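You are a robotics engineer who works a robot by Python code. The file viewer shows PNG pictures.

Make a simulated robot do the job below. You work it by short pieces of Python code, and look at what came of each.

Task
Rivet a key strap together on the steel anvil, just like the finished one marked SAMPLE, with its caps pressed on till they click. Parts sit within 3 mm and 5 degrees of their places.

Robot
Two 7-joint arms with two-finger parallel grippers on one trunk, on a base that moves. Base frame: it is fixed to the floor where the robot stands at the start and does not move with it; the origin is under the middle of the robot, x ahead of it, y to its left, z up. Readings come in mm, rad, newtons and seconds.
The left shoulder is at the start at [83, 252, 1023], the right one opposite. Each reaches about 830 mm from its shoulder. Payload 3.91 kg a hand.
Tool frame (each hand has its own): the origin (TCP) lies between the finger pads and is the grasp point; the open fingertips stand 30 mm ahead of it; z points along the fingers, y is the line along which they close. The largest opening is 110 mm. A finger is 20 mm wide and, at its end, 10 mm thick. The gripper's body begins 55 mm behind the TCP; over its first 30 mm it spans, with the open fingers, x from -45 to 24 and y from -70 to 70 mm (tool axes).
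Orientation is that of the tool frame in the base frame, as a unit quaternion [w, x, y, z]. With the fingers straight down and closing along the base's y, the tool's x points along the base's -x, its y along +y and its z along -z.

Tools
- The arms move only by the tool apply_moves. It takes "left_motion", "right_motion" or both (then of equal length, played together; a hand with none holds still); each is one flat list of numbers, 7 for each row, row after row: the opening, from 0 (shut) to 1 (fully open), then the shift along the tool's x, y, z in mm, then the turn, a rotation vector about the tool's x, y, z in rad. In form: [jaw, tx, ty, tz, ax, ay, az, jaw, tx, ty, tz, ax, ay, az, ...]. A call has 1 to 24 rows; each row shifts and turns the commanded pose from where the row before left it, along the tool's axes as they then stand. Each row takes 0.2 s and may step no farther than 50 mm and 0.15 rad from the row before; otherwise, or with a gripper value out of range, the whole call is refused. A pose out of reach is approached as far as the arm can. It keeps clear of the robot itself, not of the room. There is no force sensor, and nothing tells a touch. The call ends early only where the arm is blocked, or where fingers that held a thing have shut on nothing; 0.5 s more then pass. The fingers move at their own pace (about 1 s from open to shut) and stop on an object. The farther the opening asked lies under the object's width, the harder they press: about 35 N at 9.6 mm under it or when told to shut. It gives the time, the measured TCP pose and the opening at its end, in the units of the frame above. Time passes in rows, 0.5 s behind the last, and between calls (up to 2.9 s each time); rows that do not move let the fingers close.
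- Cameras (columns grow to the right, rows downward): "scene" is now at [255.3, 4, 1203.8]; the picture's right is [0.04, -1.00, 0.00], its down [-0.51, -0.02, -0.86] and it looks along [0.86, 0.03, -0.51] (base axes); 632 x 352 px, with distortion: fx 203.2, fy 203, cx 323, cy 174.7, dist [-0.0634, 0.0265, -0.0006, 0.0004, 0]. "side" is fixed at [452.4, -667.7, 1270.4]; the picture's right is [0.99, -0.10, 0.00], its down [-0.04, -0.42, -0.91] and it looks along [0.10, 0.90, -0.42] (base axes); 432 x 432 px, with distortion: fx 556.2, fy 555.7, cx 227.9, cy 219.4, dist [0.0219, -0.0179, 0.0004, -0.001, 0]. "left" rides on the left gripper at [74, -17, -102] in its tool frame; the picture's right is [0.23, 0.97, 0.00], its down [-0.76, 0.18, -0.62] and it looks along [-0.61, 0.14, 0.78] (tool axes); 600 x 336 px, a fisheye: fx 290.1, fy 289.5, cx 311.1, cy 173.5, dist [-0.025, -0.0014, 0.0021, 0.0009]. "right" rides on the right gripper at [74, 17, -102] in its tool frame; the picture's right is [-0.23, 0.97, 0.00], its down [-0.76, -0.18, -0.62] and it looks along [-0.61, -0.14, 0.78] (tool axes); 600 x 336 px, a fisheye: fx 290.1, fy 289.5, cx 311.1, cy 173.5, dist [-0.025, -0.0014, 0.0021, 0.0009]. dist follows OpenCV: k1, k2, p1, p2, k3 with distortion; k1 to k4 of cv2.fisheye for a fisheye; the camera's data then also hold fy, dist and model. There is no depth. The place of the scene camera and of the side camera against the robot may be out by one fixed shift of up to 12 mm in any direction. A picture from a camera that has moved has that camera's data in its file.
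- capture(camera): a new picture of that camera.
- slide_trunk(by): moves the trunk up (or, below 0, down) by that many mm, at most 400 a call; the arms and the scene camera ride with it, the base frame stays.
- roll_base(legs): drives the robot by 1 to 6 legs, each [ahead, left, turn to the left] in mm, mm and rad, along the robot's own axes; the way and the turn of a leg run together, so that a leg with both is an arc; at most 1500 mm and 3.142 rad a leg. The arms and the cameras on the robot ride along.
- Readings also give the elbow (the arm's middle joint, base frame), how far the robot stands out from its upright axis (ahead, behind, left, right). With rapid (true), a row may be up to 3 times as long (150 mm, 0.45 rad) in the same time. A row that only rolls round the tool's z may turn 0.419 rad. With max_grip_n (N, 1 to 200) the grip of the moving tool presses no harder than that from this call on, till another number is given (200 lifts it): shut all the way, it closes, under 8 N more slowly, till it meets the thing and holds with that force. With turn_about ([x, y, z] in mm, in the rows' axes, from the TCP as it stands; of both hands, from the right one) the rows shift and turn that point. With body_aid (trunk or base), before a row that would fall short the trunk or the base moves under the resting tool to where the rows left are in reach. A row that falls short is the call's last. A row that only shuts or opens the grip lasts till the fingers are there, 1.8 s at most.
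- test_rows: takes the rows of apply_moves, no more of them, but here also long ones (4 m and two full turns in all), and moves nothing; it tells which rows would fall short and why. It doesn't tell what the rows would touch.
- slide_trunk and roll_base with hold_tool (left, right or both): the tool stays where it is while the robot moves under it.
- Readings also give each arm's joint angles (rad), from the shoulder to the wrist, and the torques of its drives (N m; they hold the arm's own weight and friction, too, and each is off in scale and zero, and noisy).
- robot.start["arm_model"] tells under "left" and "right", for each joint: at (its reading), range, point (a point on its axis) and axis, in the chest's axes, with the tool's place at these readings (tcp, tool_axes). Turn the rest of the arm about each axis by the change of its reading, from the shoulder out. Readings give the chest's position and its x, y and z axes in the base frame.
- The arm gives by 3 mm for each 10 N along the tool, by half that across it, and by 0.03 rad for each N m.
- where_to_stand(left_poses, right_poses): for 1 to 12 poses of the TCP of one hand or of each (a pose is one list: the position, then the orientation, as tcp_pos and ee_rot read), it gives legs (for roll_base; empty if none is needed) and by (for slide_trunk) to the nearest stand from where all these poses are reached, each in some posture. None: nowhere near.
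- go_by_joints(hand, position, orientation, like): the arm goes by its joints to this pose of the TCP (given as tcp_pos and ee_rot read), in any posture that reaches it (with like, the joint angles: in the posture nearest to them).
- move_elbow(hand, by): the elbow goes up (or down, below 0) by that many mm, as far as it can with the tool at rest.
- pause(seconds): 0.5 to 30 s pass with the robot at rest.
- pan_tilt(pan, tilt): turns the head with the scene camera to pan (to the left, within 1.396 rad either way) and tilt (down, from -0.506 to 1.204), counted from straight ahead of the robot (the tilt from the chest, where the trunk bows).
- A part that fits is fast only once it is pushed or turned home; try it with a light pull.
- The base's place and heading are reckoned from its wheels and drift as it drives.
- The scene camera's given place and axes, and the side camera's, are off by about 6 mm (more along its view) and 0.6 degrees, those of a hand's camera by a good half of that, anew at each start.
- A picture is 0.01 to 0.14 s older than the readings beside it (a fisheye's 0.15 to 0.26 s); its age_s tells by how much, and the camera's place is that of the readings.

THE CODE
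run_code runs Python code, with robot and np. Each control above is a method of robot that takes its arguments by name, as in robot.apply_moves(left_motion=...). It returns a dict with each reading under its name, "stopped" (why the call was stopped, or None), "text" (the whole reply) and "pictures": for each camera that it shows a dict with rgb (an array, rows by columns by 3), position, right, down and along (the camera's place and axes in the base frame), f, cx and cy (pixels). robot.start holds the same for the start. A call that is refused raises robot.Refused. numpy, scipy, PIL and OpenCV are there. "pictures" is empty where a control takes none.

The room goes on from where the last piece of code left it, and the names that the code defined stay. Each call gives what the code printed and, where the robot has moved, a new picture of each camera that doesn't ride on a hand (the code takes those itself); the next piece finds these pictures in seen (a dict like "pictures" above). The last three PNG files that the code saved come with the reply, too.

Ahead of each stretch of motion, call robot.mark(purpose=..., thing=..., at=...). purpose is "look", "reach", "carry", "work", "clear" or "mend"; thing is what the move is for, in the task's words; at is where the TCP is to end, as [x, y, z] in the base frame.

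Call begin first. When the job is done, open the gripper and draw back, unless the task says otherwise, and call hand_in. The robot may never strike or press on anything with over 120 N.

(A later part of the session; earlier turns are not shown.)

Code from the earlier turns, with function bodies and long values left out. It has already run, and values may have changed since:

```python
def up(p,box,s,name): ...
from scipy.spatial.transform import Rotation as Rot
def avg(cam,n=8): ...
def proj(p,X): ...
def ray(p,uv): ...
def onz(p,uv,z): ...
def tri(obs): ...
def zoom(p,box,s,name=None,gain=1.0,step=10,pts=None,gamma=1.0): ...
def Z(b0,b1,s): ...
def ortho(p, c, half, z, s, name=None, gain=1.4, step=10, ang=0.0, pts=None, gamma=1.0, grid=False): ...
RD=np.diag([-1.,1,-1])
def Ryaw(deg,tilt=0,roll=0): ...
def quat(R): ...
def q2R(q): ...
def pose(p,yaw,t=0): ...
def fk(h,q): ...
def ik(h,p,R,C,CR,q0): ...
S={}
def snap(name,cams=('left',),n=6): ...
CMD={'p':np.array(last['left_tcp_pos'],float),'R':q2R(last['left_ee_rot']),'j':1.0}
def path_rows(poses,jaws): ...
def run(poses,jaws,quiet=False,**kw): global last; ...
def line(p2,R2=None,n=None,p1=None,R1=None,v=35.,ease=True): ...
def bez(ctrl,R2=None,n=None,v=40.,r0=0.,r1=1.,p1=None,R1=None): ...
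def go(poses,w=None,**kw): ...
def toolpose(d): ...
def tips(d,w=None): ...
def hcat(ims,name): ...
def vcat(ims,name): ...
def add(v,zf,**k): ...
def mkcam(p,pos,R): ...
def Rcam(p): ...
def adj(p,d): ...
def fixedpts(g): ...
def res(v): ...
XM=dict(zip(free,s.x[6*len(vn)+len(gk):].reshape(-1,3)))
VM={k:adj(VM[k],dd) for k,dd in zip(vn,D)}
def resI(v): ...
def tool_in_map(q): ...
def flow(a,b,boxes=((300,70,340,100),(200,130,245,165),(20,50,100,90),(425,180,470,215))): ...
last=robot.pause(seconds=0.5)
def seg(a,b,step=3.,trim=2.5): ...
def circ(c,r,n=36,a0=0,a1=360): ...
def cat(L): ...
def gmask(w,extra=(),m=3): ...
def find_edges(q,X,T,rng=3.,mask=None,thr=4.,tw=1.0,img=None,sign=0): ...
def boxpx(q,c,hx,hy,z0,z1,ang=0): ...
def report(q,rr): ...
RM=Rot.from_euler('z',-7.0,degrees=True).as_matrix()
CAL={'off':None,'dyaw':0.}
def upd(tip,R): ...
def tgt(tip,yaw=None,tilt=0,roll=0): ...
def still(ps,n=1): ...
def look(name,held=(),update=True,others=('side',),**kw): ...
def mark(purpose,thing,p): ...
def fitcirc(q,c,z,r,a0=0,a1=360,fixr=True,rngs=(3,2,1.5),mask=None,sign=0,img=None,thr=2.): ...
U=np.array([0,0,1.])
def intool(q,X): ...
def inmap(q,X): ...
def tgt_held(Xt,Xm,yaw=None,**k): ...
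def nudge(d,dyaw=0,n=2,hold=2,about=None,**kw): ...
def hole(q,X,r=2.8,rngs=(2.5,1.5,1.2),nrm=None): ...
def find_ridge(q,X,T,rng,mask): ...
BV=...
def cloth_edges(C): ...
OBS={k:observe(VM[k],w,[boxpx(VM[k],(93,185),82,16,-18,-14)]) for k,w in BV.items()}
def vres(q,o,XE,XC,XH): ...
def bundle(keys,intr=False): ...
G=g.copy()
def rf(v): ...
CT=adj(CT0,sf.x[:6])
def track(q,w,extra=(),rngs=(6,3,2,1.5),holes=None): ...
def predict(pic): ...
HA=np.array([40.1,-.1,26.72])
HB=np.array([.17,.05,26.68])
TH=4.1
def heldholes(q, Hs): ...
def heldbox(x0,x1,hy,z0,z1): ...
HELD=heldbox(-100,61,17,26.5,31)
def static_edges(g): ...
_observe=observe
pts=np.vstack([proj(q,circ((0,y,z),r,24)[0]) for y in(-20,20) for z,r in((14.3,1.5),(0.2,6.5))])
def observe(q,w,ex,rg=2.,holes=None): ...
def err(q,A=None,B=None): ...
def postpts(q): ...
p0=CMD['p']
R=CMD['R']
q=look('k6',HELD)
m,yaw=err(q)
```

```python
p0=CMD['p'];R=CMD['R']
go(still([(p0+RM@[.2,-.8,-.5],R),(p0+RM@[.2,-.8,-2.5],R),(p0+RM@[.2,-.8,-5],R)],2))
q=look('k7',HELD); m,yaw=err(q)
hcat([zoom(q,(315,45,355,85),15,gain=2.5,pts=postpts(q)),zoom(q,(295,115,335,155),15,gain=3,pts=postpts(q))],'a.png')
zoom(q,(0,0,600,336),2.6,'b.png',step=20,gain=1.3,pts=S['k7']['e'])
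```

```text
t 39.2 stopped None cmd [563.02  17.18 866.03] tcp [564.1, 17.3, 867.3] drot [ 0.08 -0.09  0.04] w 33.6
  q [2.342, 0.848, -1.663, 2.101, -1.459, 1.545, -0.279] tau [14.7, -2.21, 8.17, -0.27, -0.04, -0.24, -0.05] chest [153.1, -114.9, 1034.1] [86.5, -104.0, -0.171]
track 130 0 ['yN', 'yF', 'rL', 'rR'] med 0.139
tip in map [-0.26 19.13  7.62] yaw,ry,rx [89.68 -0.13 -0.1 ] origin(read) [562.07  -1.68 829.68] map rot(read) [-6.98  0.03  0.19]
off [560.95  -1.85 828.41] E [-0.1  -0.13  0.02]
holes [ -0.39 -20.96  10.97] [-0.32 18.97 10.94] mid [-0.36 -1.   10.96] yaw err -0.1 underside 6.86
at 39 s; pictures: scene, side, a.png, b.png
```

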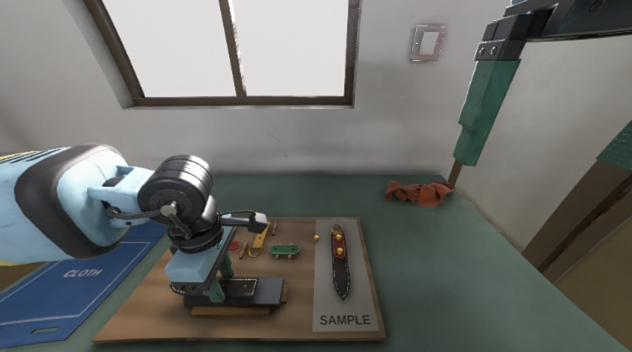

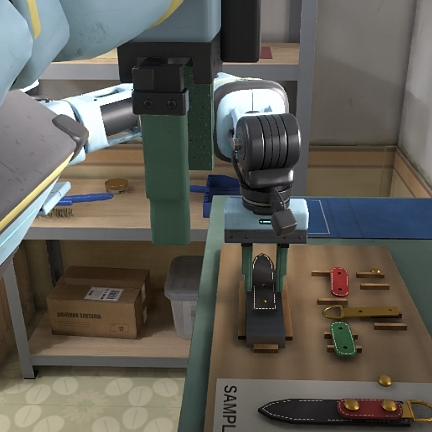

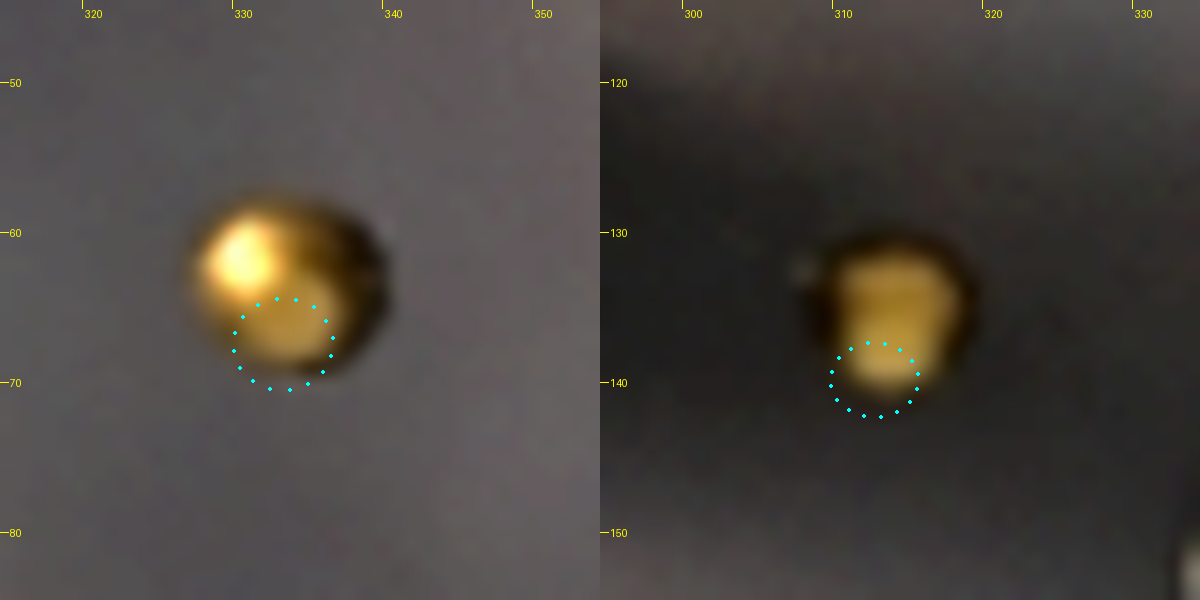

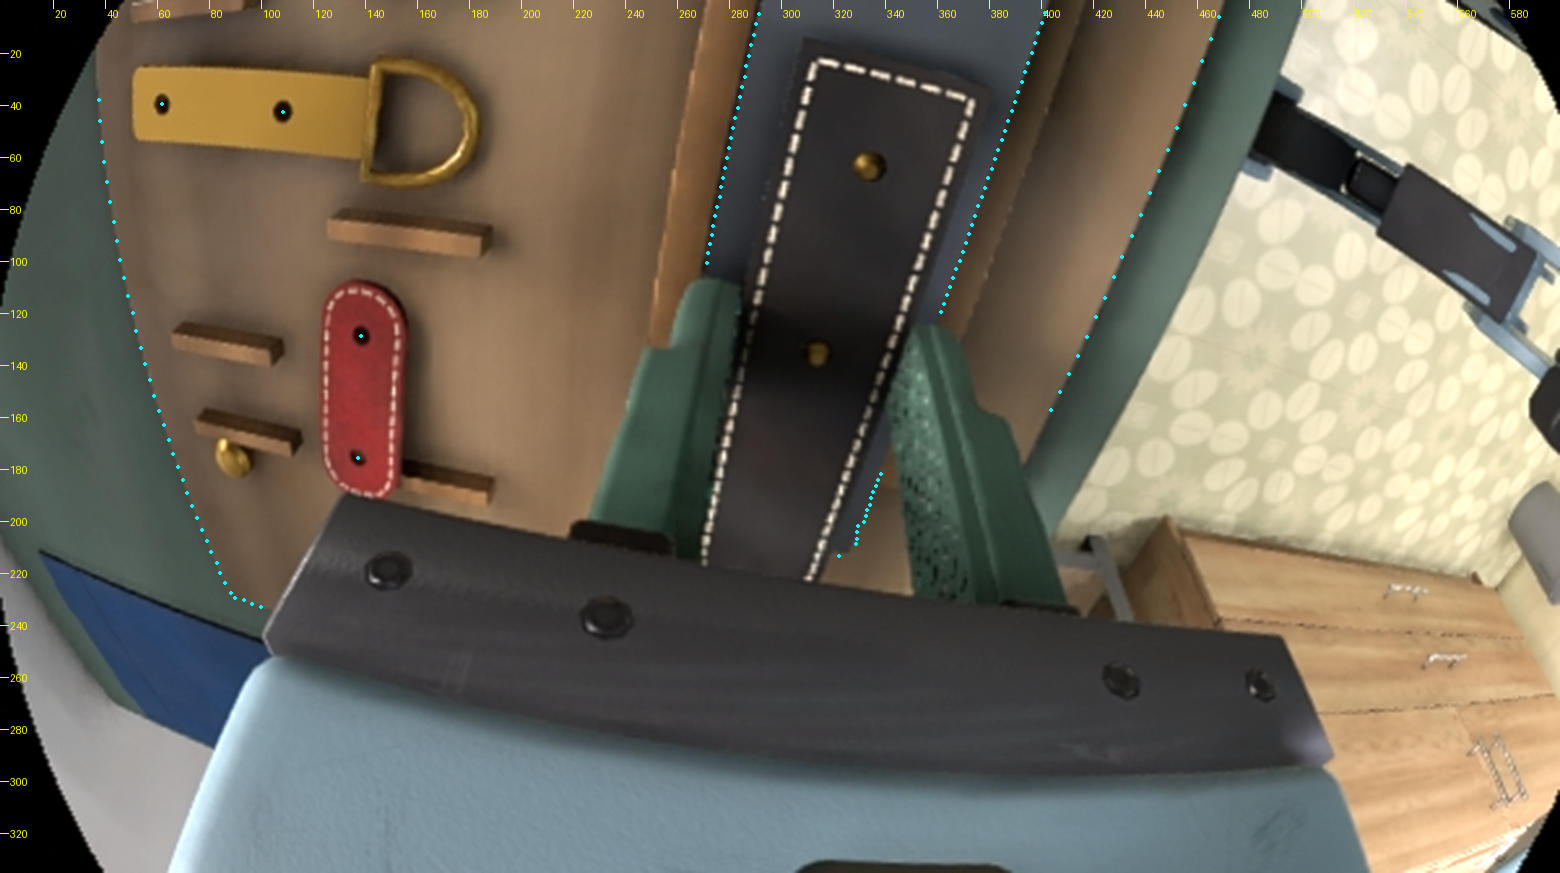

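```python
nudge((0,.15,-6.7),n=3)
q=look('k8',HELD); m,yaw=err(q)
hcat([zoom(q,(315,45,355,85),12,gain=2.5,pts=postpts(q)),zoom(q,(295,115,335,155),12,gain=3,pts=postpts(q)),zoom(S['k8']['side'],(235,255,295,325),7,gain=2)],'a.png')
def partframe(a,b,roll=0):
    x=(b-a)/np.linalg.norm(b-a); y=np.cross(U,x); y/=np.linalg.norm(y); R=np.array([x,y,np.cross(x,y)]).T@Rot.from_euler('x',roll,degrees=True).as_matrix(); return (a+b)/2,R
def inframe(q,o,R): return mkcam(q,R.T@(q['position']-o),R.T@Rcam(q))
o,Rt=partframe(XM['yN'],XM['yF']);print(o,Rot.from_matrix(Rt).as_euler('ZYX',degrees=True))
hcat([ortho(inframe(VM[k],o,Rt),(-15,0),(65,26),0,6,grid=True,step=5) for k in('left1','k1','p2a','k7','side0')],'b.png')
```

```text
t 40.3 stopped None cmd [563.04  17.33 859.33] tcp [564.1, 17.8, 859.0] drot [ 0.08 -0.09  0.04] w 33.6
  q [2.33, 0.848, -1.67, 2.1, -1.475, 1.536, -0.281] tau [15.01, -1.95, 8.06, 0.13, -0.04, -0.16, -0.09] chest [153.1, -114.9, 1034.1] [86.5, -104.0, -0.171]
track 128 0 ['yN', 'yF', 'rR'] med 0.14
tip in map [ 0.81 18.99  1.47] yaw,ry,rx [89.71 -0.16 -0.02] origin(read) [561.03  -0.91 827.53] map rot(read) [-7.    0.07  0.12]
off [559.92  -1.43 827.85] E [-0.02 -0.16  0.05]
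holes [  0.7  -21.11   4.77] [ 0.75 18.82  4.79] mid [ 0.72 -1.14  4.78] yaw err -0.08 underside 0.68
[153.74 -12.51  -6.9 ] [-5.42 -7.68 -0.  ]
at 40 s; pictures: scene, side, a.png, b.png
```

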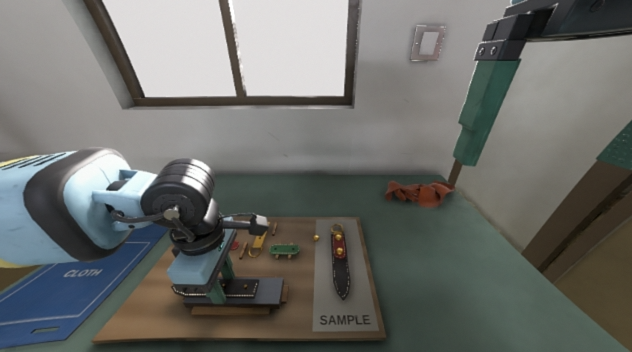

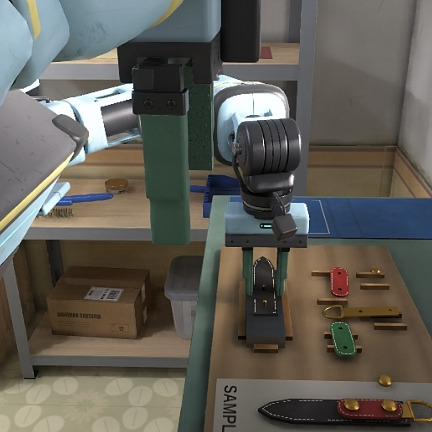

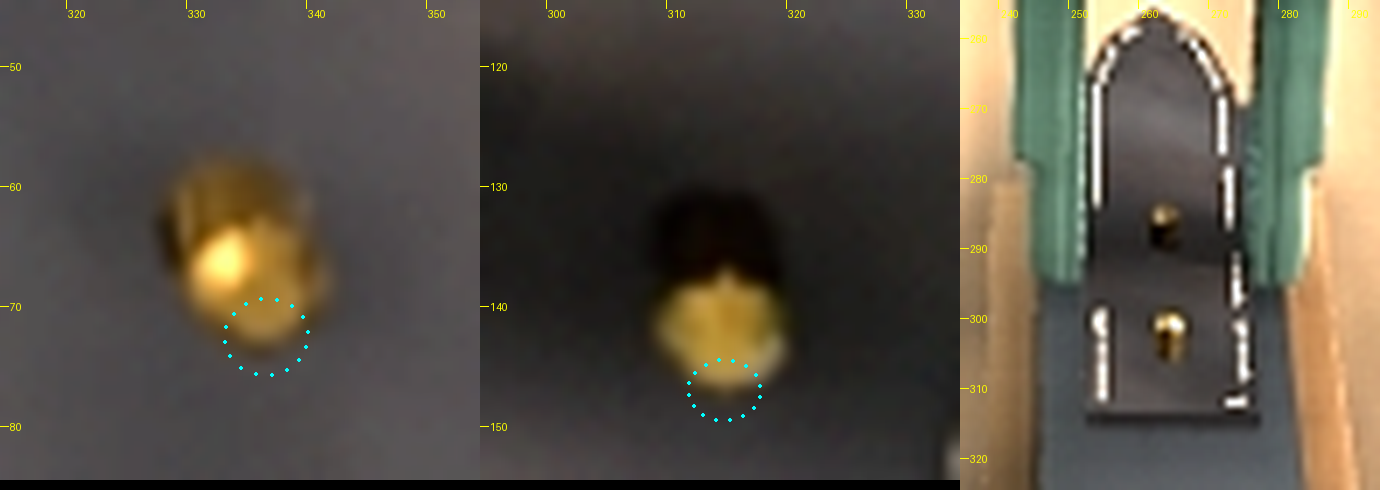

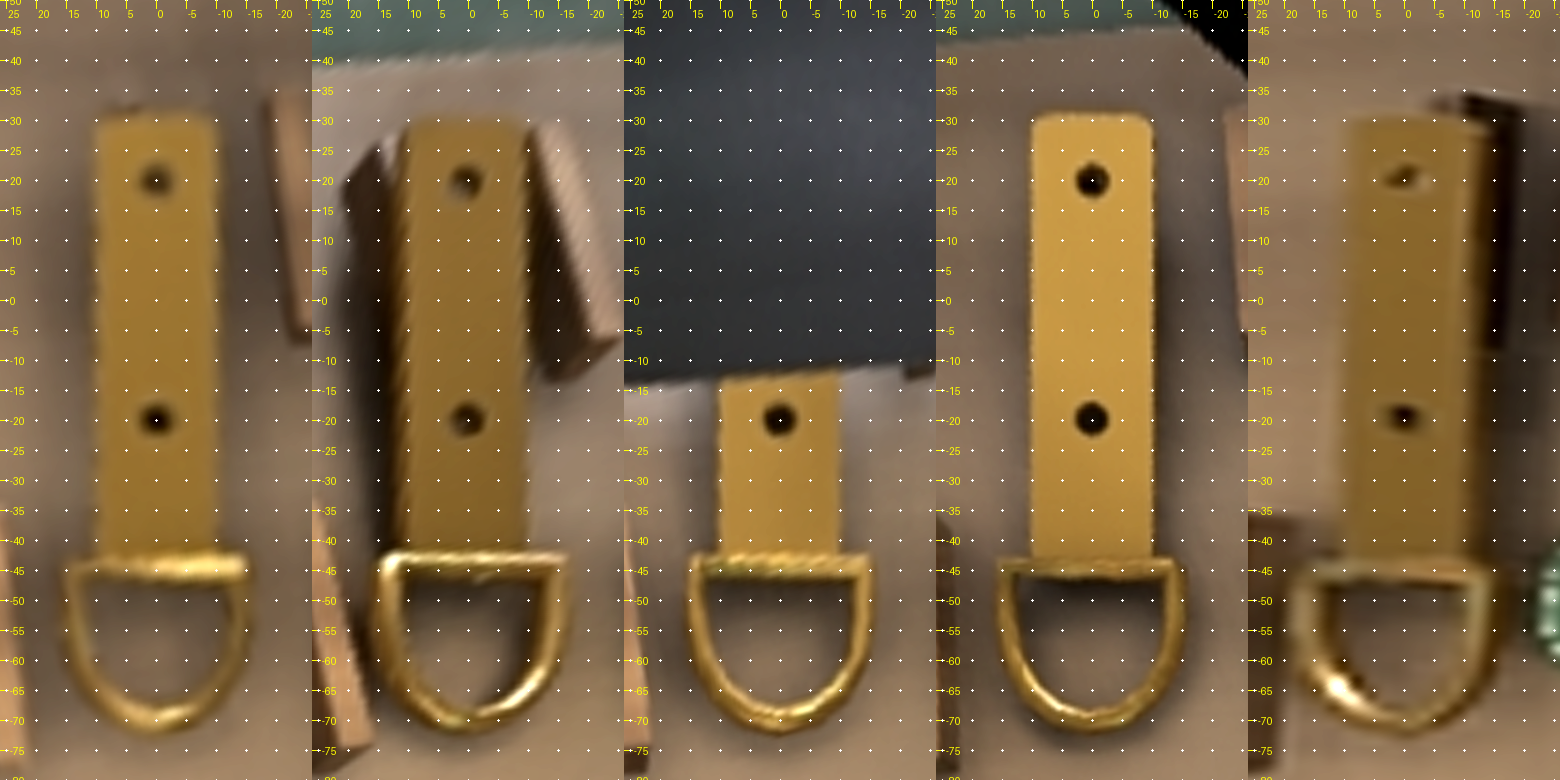

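```python
def tgtR(tip,Rm):
    R=RM@Rot.from_euler('z',-CAL['dyaw'],degrees=True).as_matrix()@Rm
    return CAL['off']+RM@np.array(tip,float)-30*R[:,2],R
p0=CMD['p'];R0=CMD['R']
mark('clear','black strap',p0)
go([(p0,R0)],46,quiet=True)
OCC=[((0,40),17,80,0,4.3)]
q=look('k9')
CAL['off']=np.array([561.8,-1.8,828.3]);CAL['dyaw']=0
GT=o+Rt@[-18,0,-3.6]
p,R=tgtR(GT+14*Rt[:,2],Rt@RD)
mark('reach','ring tab',tgtR(GT,Rt@RD)[0])
ps=line(p0+20*U,n=2,ease=False)
ps+=bez([p0+55*U,p+50*U,p],R,p1=ps[-1][0],n=15)
ps=still(ps,2)
js=[46/110]*5+[30/110]*(len(ps)-5)
t=robot.test_rows(left_motion=path_rows(ps,js))['text'];print(t)
print(np.linalg.norm(np.array(path_rows(ps,js)).reshape(-1,7)[:,4:],axis=1).max())
assert t.startswith('every')
run(ps,js)
q=look('y1',others=('side','scene'))
hcat([ortho(inframe(q,o,Rt),(-15,0),(65,35),0,6,grid=True,step=5),zoom(S['y1']['side'],(235,245,410,365),6,gain=1.6)],'a.png')
zoom(q,(0,0,600,336),2.6,'b.png',step=20,gain=1.3,pts=S['y1']['e'])
print('tip in tab frame',Rt.T@(CAL['tip']-o),Rot.from_matrix(Rt.T@CAL['R']@RD).as_euler('ZYX',degrees=True))
```

```text
t 41.2 stopped None cmd [563.04  17.33 859.33] tcp [564.1, 17.8, 859.0] drot [ 0.08 -0.09  0.04] w 45.5
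track 137 0 ['yN', 'yF', 'rR'] med 0.127
tip in map [ 0.67 19.05  1.45] yaw,ry,rx [89.66 -0.16 -0.03] origin(read) [561.16  -0.99 827.55] map rot(read) [-6.95  0.07  0.13]
off [560.06  -1.5  827.88] E [-0.03 -0.16 -0.01]
every row is in reach
0.14127380063011874
t 45.3 stopped None cmd [690.17 -27.96 859.03] tcp [690.7, -27.7, 858.6] drot [-0.08  0.07 -0.01] w 28.9
  q [2.264, 0.63, -1.625, 1.642, -1.606, 1.489, -2.173] tau [18.09, -1.0, 9.09, 0.46, -0.19, -0.31, -0.11] chest [153.1, -114.9, 1033.8] [86.5, -104.0, -0.171]
track 132 2 ['gL', 'gR', 'yN', 'yF', 'rL', 'rR'] med 0.125
tip in map [135.3  -10.41   1.2 ] yaw,ry,rx [-5.82 -7.34 -0.88] origin(read) [561.55  -1.78 827.67] map rot(read) [-6.66 -0.23 -0.01]
off [561.06  -2.   828.1 ] E [-0.11  0.3  -0.35]
tip in tab frame [-17.3    0.35  10.51] [-0.33  0.28 -0.18]
at 45 s; pictures: scene, side, a.png, b.png
```

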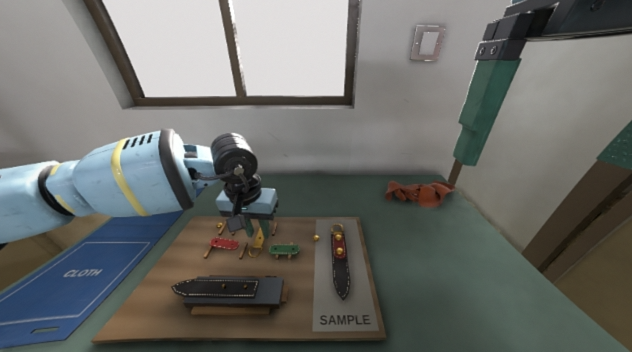

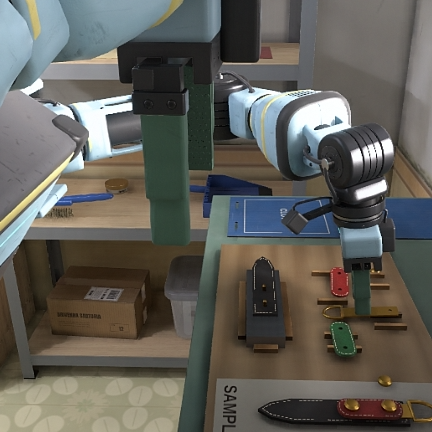

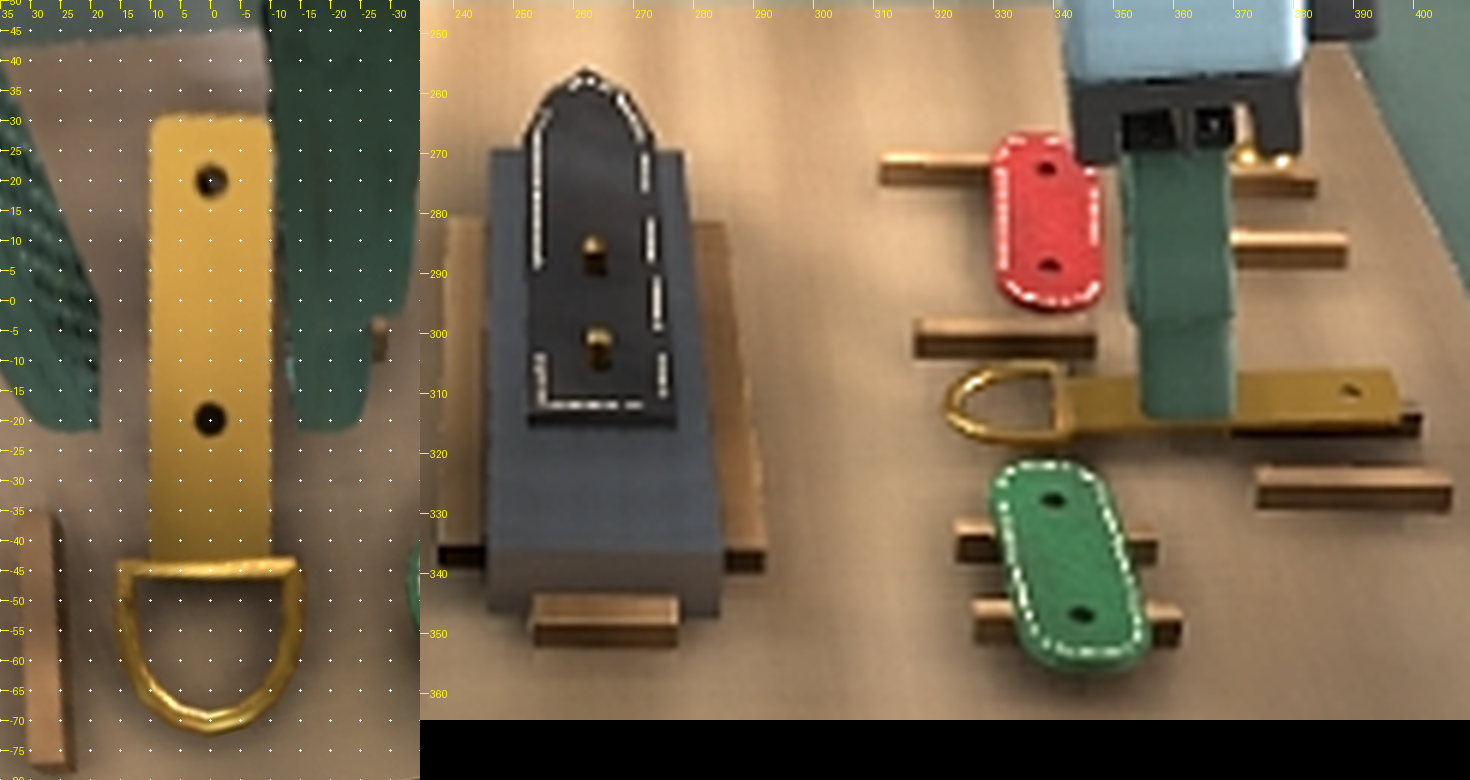

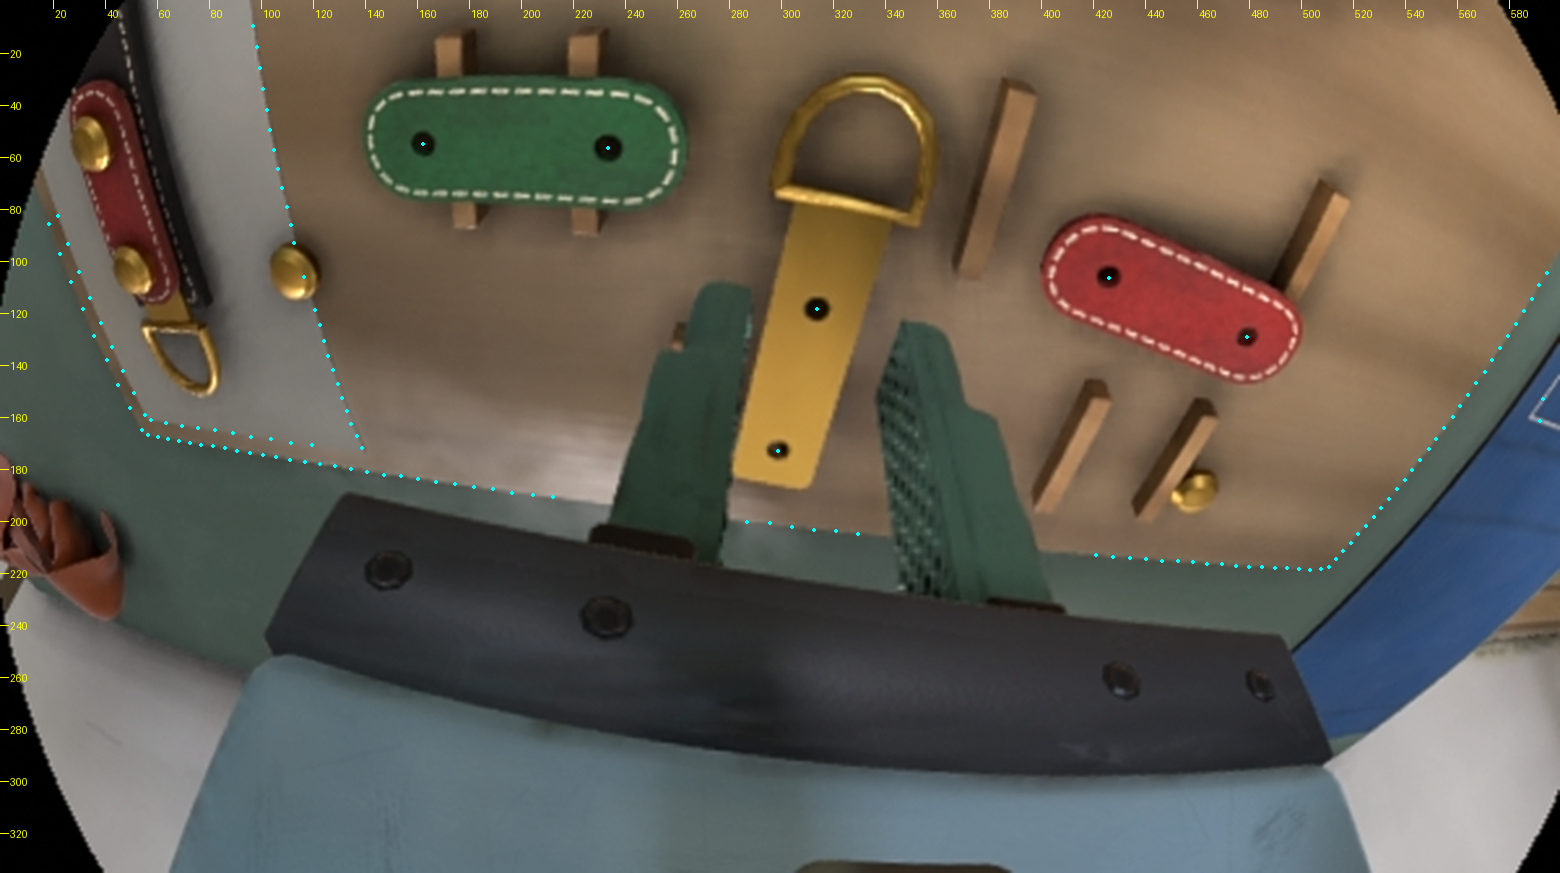

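```python
HN=['gL','gR','yN','yF','rL','rR','kN','kF']
keys=['left0','left1','left2b','p1a','p1c','p1e','p1f','p2a','p2b','p2c','k1','k2','k4','k6','k7','k8','y1']
for k in keys:
    if k in BV or k=='k2': OBS[k]=observe(VM[k],BV.get(k,47.9),[boxpx(VM[k],(93,184.5),82,16,-18,-14)],1.5)
    else:
        oc=OCC;OCC=[] if k[0]=='k' else OCC
        OBS[k]=observe(VM[k],S[k]['r']['left_gripper_width'],S[k]['ex'],1.5,holes=HN[:6]);OCC=oc
for intr in (True,False):
    D,g,C,XH,I=bundle(keys,intr); print(I,g,XH,sep='\n')
    for k,dd in zip(keys,D):
        qq=adj(VM[k],dd);qq['f']+=I[0];qq['fy']+=I[1];qq['cx']+=I[2];qq['cy']+=I[3]; qq['dist']=qq['dist']+[I[4]*.005,0,0,0]
        p,R=tool_in_map(qq); print(k,p+30*R[:,2],Rot.from_matrix(R@RD).as_euler('zyx',degrees=True),end=' ')
        for uv in dict(k6=[(333.3,60.)],k7=[(333.7,65.6),(313.7,137.7)],k8=[(336.4,69.8),(315,144)]).get(k,[]): print(onz(qq,uv,13.7)[:2],end='')
        print()
```

```text
cost 66.00214417491483 med 0.07243683725735568
[ 1.63  1.7   0.04  0.27 -0.5 ]
[  50.29   18.09  -69.72  219.87 -263.94  204.57  -59.96  210.36 -254.94 -145.24   19.85   -0.03]
{'gL': array([100.26, -55.11,  -7.03]), 'gR': array([100.33, -95.05,  -7.03]), 'yN': array([134.52, -10.55,  -9.66]), 'yF': array([174.15, -14.38,  -4.65]), 'rL': array([120.12,  91.15,  -7.53]), 'rR': array([115.88,  51.81, -12.91]), 'kN': array([ 32.82, 184.37, -13.75]), 'kF': array([ 72.77, 184.52, -13.71])}
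left0 [-70.65 243.95 203.45] [ 7.25  0.15 -0.03] 
left1 [ 76.55  61.38 202.89] [-2.89  0.06  0.01] 
left2b [-49.75  36.53  33.68] [-0.52 -0.24  0.02] 
p1a [-48.12  39.01  -8.98] [-0.05 -0.18  0.1 ] 
p1c [-37.4  128.86   4.79] [-0.01 -0.18  0.05] 
p1e [-36.74 129.02 -10.73] [-0.04 -0.24  0.06] 
p1f [  4.71 -20.33   9.79] [-0.03 -0.11  0.02] 
p2a [55.43 61.9   6.28] [-0.34 -0.22  0.05] 
p2b [ 56.74  61.98 -12.33] [-0.31 -0.14  0.1 ] 
p2c [ 4.26 19.55  8.05] [-0.33 -0.2   0.07] 
k1 [ 73.24 185.36  -4.4 ] [ 0.07 -0.05 -0.1 ] 
k2 [ 72.07 184.2  -16.23] [ 0.13 -0.07 -0.1 ] 
k4 [ 0.74 19.15 21.45] [90.16 -0.14  0.09] 
k6 [-0.21 19.76 14.02] [89.67 -0.14  0.1 ] [  0.06 -20.89]
k7 [-0.1  18.83  8.68] [89.63 -0.13  0.05] [  0.02 -20.63][-0.2  19.26]
k8 [ 0.96 18.67  2.49] [89.66 -0.17  0.1 ] [  0.37 -20.95][ 0.3  18.85]
y1 [135.02 -10.28   2.09] [-5.75 -7.42 -0.85] 
cost 67.09957862295403 med 0.07491303803649647
[ 0. -0. -0.  0.  0.]
[  50.21   18.01  -69.63  219.59 -264.05  204.63  -59.81  210.11 -255.02 -145.25   19.85   -0.06]
{'gL': array([100.13, -55.22,  -7.05]), 'gR': array([100.18, -95.16,  -7.04]), 'yN': array([134.28, -10.66,  -9.56]), 'yF': array([173.76, -14.45,  -4.5 ]), 'rL': array([120.07,  91.01,  -7.65]), 'rR': array([115.78,  51.63, -12.98]), 'kN': array([ 32.71, 184.4 , -13.7 ]), 'kF': array([ 72.63, 184.53, -13.68])}
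left0 [-69.18 244.33 202.38] [ 7.24  0.34 -0.02] 
left1 [ 77.79  61.37 201.44] [-2.9   0.19  0.02] 
left2b [-49.03  36.64  32.78] [-0.54 -0.03 -0.  ] 
p1a [-47.63  39.07  -9.76] [-0.07  0.03  0.07] 
p1c [-36.91 128.98   4.06] [-0.02  0.03  0.05] 
p1e [-36.33 129.12 -11.42] [-0.06 -0.03  0.05] 
p1f [  5.21 -20.28   8.92] [-0.06  0.09 -0.02] 
p2a [55.82 61.95  5.44] [-0.36 -0.04  0.02] 
p2b [ 57.03  62.02 -13.11] [-0.34  0.04  0.07] 
p2c [ 4.74 19.62  7.21] [-0.35  0.01  0.04] 
k1 [ 73.51 185.44  -5.07] [ 0.05  0.12 -0.1 ] 
k2 [ 72.28 184.28 -16.87] [ 0.1   0.12 -0.11] 
k4 [ 0.6  19.5  20.42] [90.2  -0.15 -0.04] 
k6 [-0.33 20.11 13.01] [89.7  -0.16 -0.04] [  0.07 -20.96]
k7 [-0.22 19.17  7.69] [89.66 -0.14 -0.1 ] [  0.02 -20.69][-0.2  19.06]
k8 [ 0.85 18.99  1.52] [89.69 -0.19 -0.06] [  0.38 -21.01][ 0.3  18.65]
y1 [135.45 -10.4    1.29] [-5.79 -7.3  -0.87]
at 45 s; pictures: none, as the robot has not moved
```

```python
G=g.copy();CL=C.copy();XM.update(XH)
for k,dd in zip(keys,D): VM[k]=adj(VM[k],dd)
HN=['gL','gR','yN','yF','rL','rR']
o,Rt=partframe(XM['yN'],XM['yF']);print(Rot.from_matrix(Rt).as_euler('ZYX',degrees=True))
upd(*report(VM['y1'],last))
GT=o+Rt@[-18,0,-3.3]
p,R=tgtR(GT,Rt@RD)
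mark('reach','ring tab',p)
go(still(line(p,R,n=4),2))
q=look('y2')
tt=Rt.T@(CAL['tip']-o);print('tip in tab frame',tt,Rot.from_matrix(Rt.T@CAL['R']@RD).as_euler('ZYX',degrees=True))
if abs(tt[1])<.8 and -4.6<tt[2]<-2.3 and 'yN' in q['obs']['h']:
    HA,HB=intool(q,[XM['yN'],XM['yF']]);print(HA,HB)
    go([(CMD['p'],CMD['R'])],0,max_grip_n=20)
    HN=['gL','gR','rL','rR']
    q=look('y3'); heldholes(q,[HA,HB])
hcat([ortho(inframe(VM['y2'],o,Rt),(-15,0),(65,30),0,6,grid=True,step=5),ortho(inframe(q,o,Rt),(-15,0),(65,30),0,6,grid=True,step=5),zoom(avg('side'),(310,270,410,345),7,gain=1.6)],'a.png')
```

```text
[-5.47 -7.27  0.  ]
tip in map [135.45 -10.4    1.29] yaw,ry,rx [-5.79 -7.3  -0.87] origin(read) [561.41  -1.77 827.58] map rot(read) [-6.69 -0.27 -0.02]
off [560.92  -1.99 828.01] E [-0.09  0.34 -0.32]
t 46.5 stopped None cmd [691.53 -28.66 845.19] tcp [691.1, -27.4, 846.2] drot [-0.17 -0.33 -0.28] w 28.9
  q [2.241, 0.628, -1.634, 1.639, -1.627, 1.468, -2.169] tau [18.06, -2.07, 9.04, 0.06, -0.19, -0.35, -0.09] chest [153.2, -114.9, 1033.8] [86.5, -104.0, -0.171]
track 111 0 ['gL', 'gR', 'yN', 'yF', 'rL', 'rR'] med 0.063
tip in map [136.46  -9.97 -12.71] yaw,ry,rx [-5.6  -7.43 -0.82] origin(read) [560.75  -1.78 829.17] map rot(read) [-6.88 -0.15 -0.03]
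off [561.    -2.93 828.14] E [-0.11 -0.2  -0.4 ]
tip in tab frame [-18.3    0.9   -3.39] [-0.07 -0.21 -0.1 ]
at 47 s; pictures: scene, side, a.png
```

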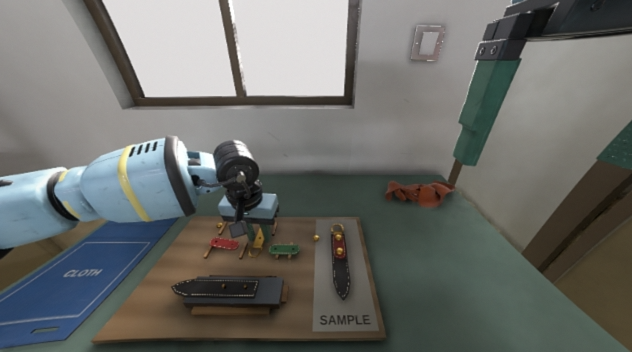

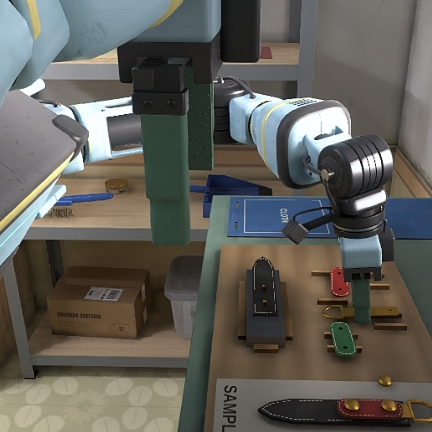

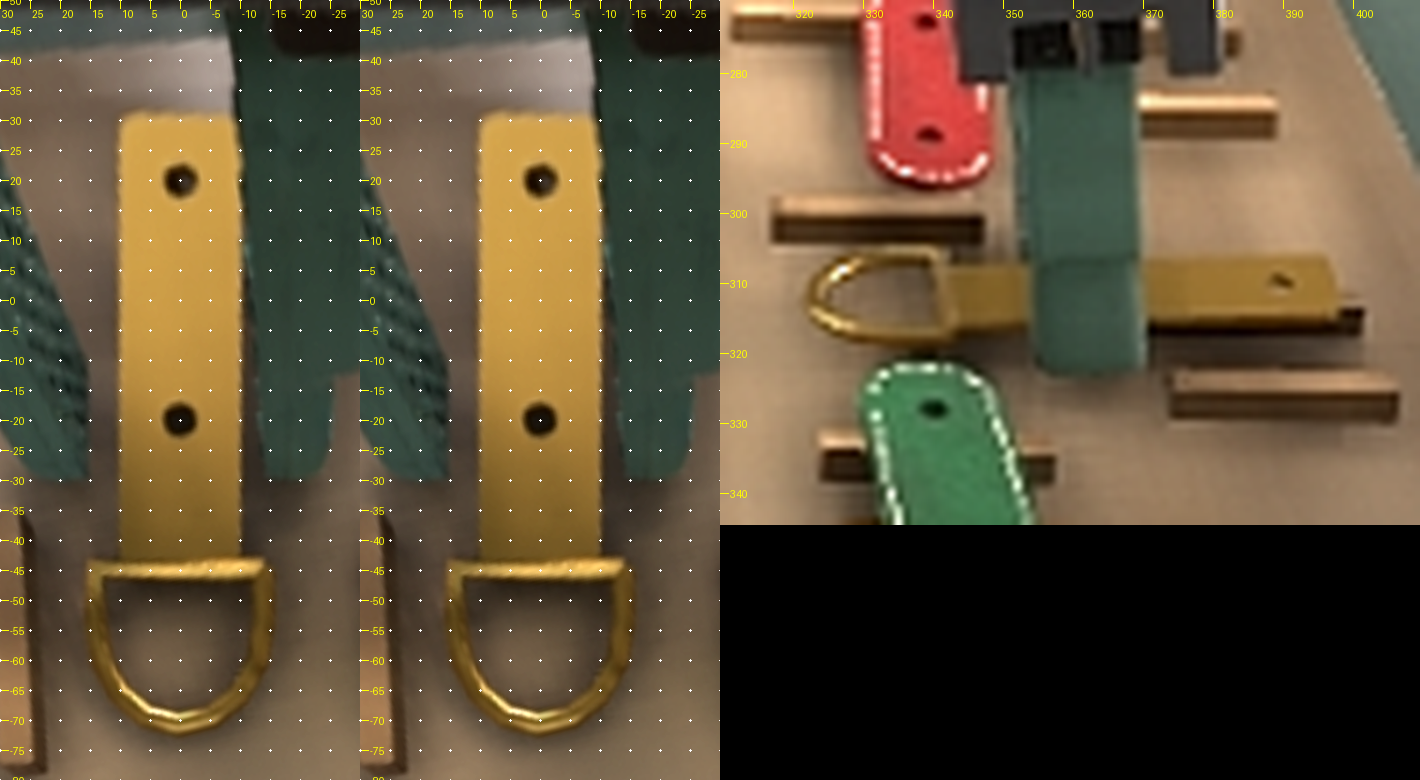

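```python
HA,HB=intool(q,[XM['yN'],XM['yF']]);print(HA,HB)
HA[1]=0;HB[1]=0
go([(CMD['p'],CMD['R'])],0,max_grip_n=20)
HN=['gL','gR','rL','rR']
HELD=heldbox(-50,26,10.5,26,29)+heldbox(24,55,16,25.5,29.5)
q=look('y3',HELD); hh=heldholes(q,[HA,HB])
def toolview(q): return mkcam(q,RD@CT['position'],RD@Rcam(CT))
hcat([ortho(inframe(q,o,Rt),(-15,0),(65,30),0,6,grid=True,step=5),ortho(toolview(q),(0,0),(65,30),-HA[2],6,grid=True,step=5),zoom(S['y3']['side'],(310,270,410,345),7,gain=1.6)],'a.png')
```

```text
[ 1.68 -0.91 26.61] [-38.31  -0.86  26.75]
t 47.5 stopped None cmd [691.53 -28.66 845.19] tcp [691.0, -27.8, 846.2] drot [-0.37  0.16  0.17] w 19.9
  q [2.239, 0.625, -1.632, 1.634, -1.62, 1.473, -2.166] tau [18.51, -1.93, 9.16, -0.03, -0.11, -0.33, -0.21] chest [153.2, -114.9, 1033.8] [86.5, -104.0, -0.171]
track 112 0 ['gL', 'gR', 'rL', 'rR'] med 0.079
tip in map [136.08 -10.55 -13.22] yaw,ry,rx [-5.2  -7.   -0.78] origin(read) [560.85  -1.73 829.65] map rot(read) [-6.82 -0.09 -0.28]
off [561.46  -2.41 828.64] E [-0.12  0.24 -0.01]
  hole in tool [ 1.17  0.14 26.61] r 2.76 0.04 40 in map [134.52 -10.26  -9.99]
  hole in tool [-39.04   0.21  26.75] r 2.6 0.09 40 in map [174.29 -13.77  -5.21]
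at 48 s; pictures: scene, side, a.png
```

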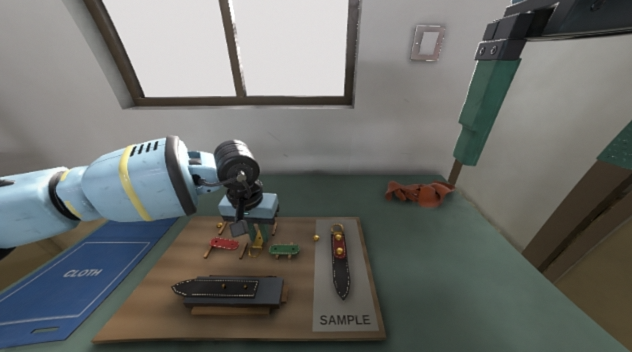

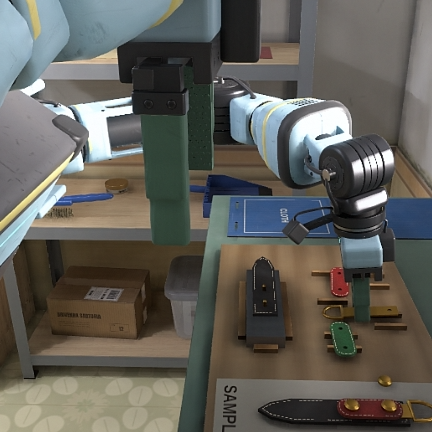

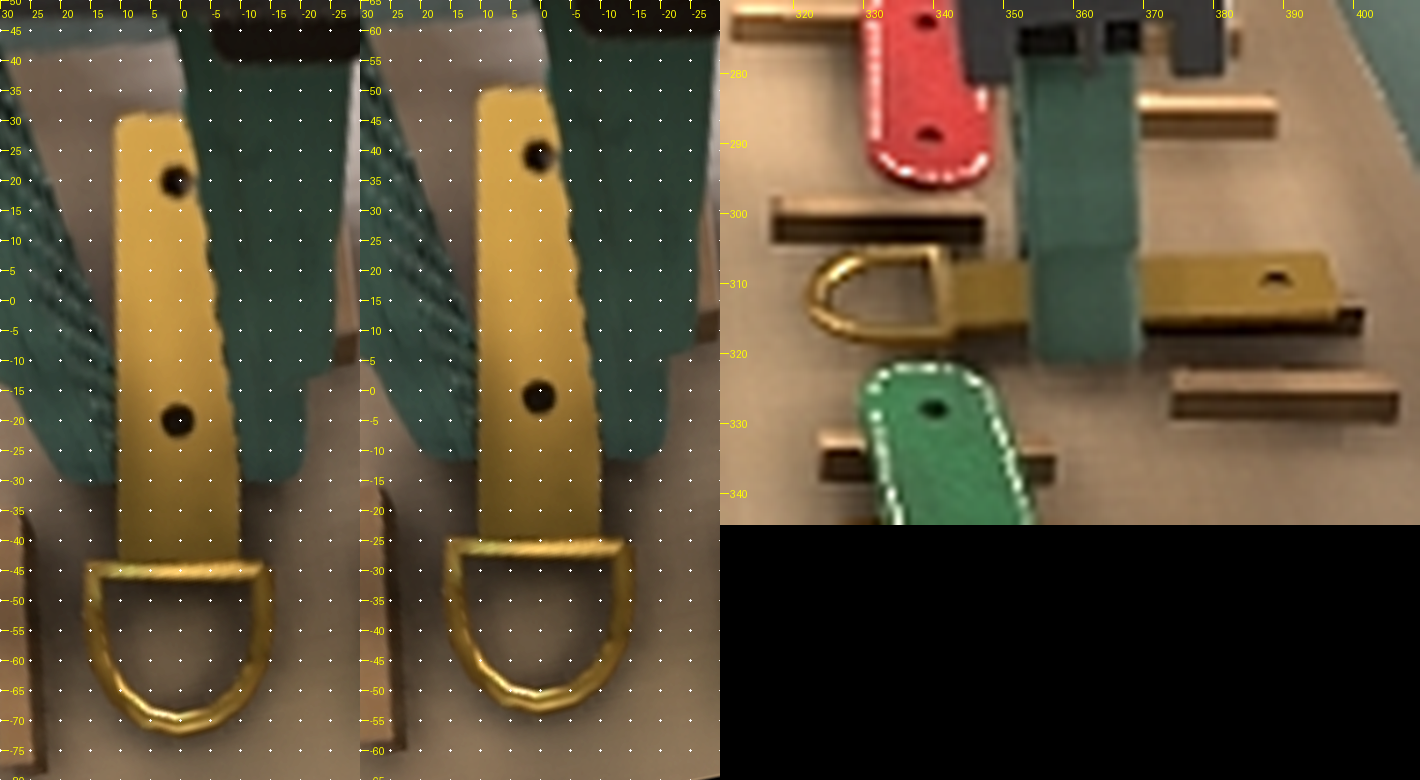

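```python
HA,HB=[intool(q,onz(q,proj(CT,h)[0],XM[n][2])) for h,n in zip(hh,('yN','yF'))];print(HA,HB,np.linalg.norm(HA-HB))
TH=2.1
CAL['off']=np.array([560.8,-1.7,828.2]);CAL['dyaw']=.05;CAL['E']=Rot.from_rotvec(np.radians([-.05,-.14,.05])).as_matrix()
p,R=tgt_held((HA+HB)/2+[0,0,TH],(0,-.4,17.5),89.9)
mark('carry','ring tab onto the posts',p-12*U)
p0=CMD['p']
ps=line(p0+12*U,n=2,ease=False)
ps+=bez([p0+75*U,p+50*U,p+5*U],R,p1=ps[-1][0],r0=.03,r1=.96)
ps+=line(p,R,n=2,p1=ps[-1][0],R1=R)
ps=still(ps,2)
def lowest(ps,P): return [np.round((RM.T@(a+b@np.array(P)-CAL['off']))).astype(int).tolist() for a,b in ps]
print(len(ps),lowest(ps,(53,0,29)))
t=robot.test_rows(left_motion=path_rows(ps,[0]*len(ps)))['text'];print(t)
assert t.startswith('every')
go(ps)
q=look('y4',HELD); heldholes(q,[HA,HB]); m,yaw=err(q)
def postpts(q): return np.vstack([proj(q,circ((0,y,13.1),1.5,16)[0]) for y in(-20,20)])
zoom(q,(0,0,600,336),2.6,'b.png',step=20,gain=1.3,pts=S['y4']['e'])
def holezoom(q,H,g=2.2):
    u=np.round(proj(CT,H)[0]).astype(int); return zoom(q,(u[0]-18,u[1]-18,u[0]+18,u[1]+18),14,gain=g,pts=postpts(q))
hcat([holezoom(q,HA),holezoom(q,HB),zoom(S['y4']['side'],(235,260,295,335),7,gain=2)],'a.png')
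```

```text
[ 1.43  0.06 26.14] [-38.34   0.08  25.96] 39.77631095034341
23 [[84, -6, -12], [84, -6, -6], [84, -7, -1], [82, -11, 6], [78, -15, 15], [73, -21, 23], [66, -27, 31], [57, -34, 37], [48, -40, 42], [40, -47, 46], [31, -53, 48], [24, -58, 49], [17, -62, 49], [10, -66, 47], [6, -69, 44], [2, -70, 40], [1, -71, 34], [1, -72, 27], [0, -72, 22], [0, -72, 19], [0, -72, 17], [0, -72, 17], [0, -72, 17]]
every row is in reach
t 52.3 stopped None cmd [558.55 -20.42 873.86] tcp [559.6, -20.4, 873.1] drot [ 0.25  0.07 -0.07] w 19.9
  q [2.351, 0.733, -1.651, 2.061, -1.435, 1.545, -0.206] tau [15.21, -1.37, 8.13, -0.33, -0.1, -0.36, -0.1] chest [153.1, -114.8, 1034.4] [86.5, -104.0, -0.171]
track 143 0 ['gL', 'rR'] med 0.079
tip in map [  0.39 -18.42  15.9 ] yaw,ry,rx [89.64 -0.05 -0.06] origin(read) [561.42  -1.94 827.2 ] map rot(read) [-6.86  0.11  0.31]
off [560.41  -2.09 827.97] E [-0.06 -0.05 -0.21]
  hole in tool [ 1.47  0.03 26.14] r 2.73 0.08 40 in map [  0.35 -19.89  19.76]
  hole in tool [-38.25   0.04  25.96] r 2.6 0.08 40 in map [ 0.59 19.83 19.9 ]
holes [  0.31 -19.85  19.76] [ 0.54 19.92 19.9 ] mid [ 0.43  0.03 19.83] yaw err -0.34 underside 17.73
at 52 s; pictures: scene, side, b.png, a.png
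```

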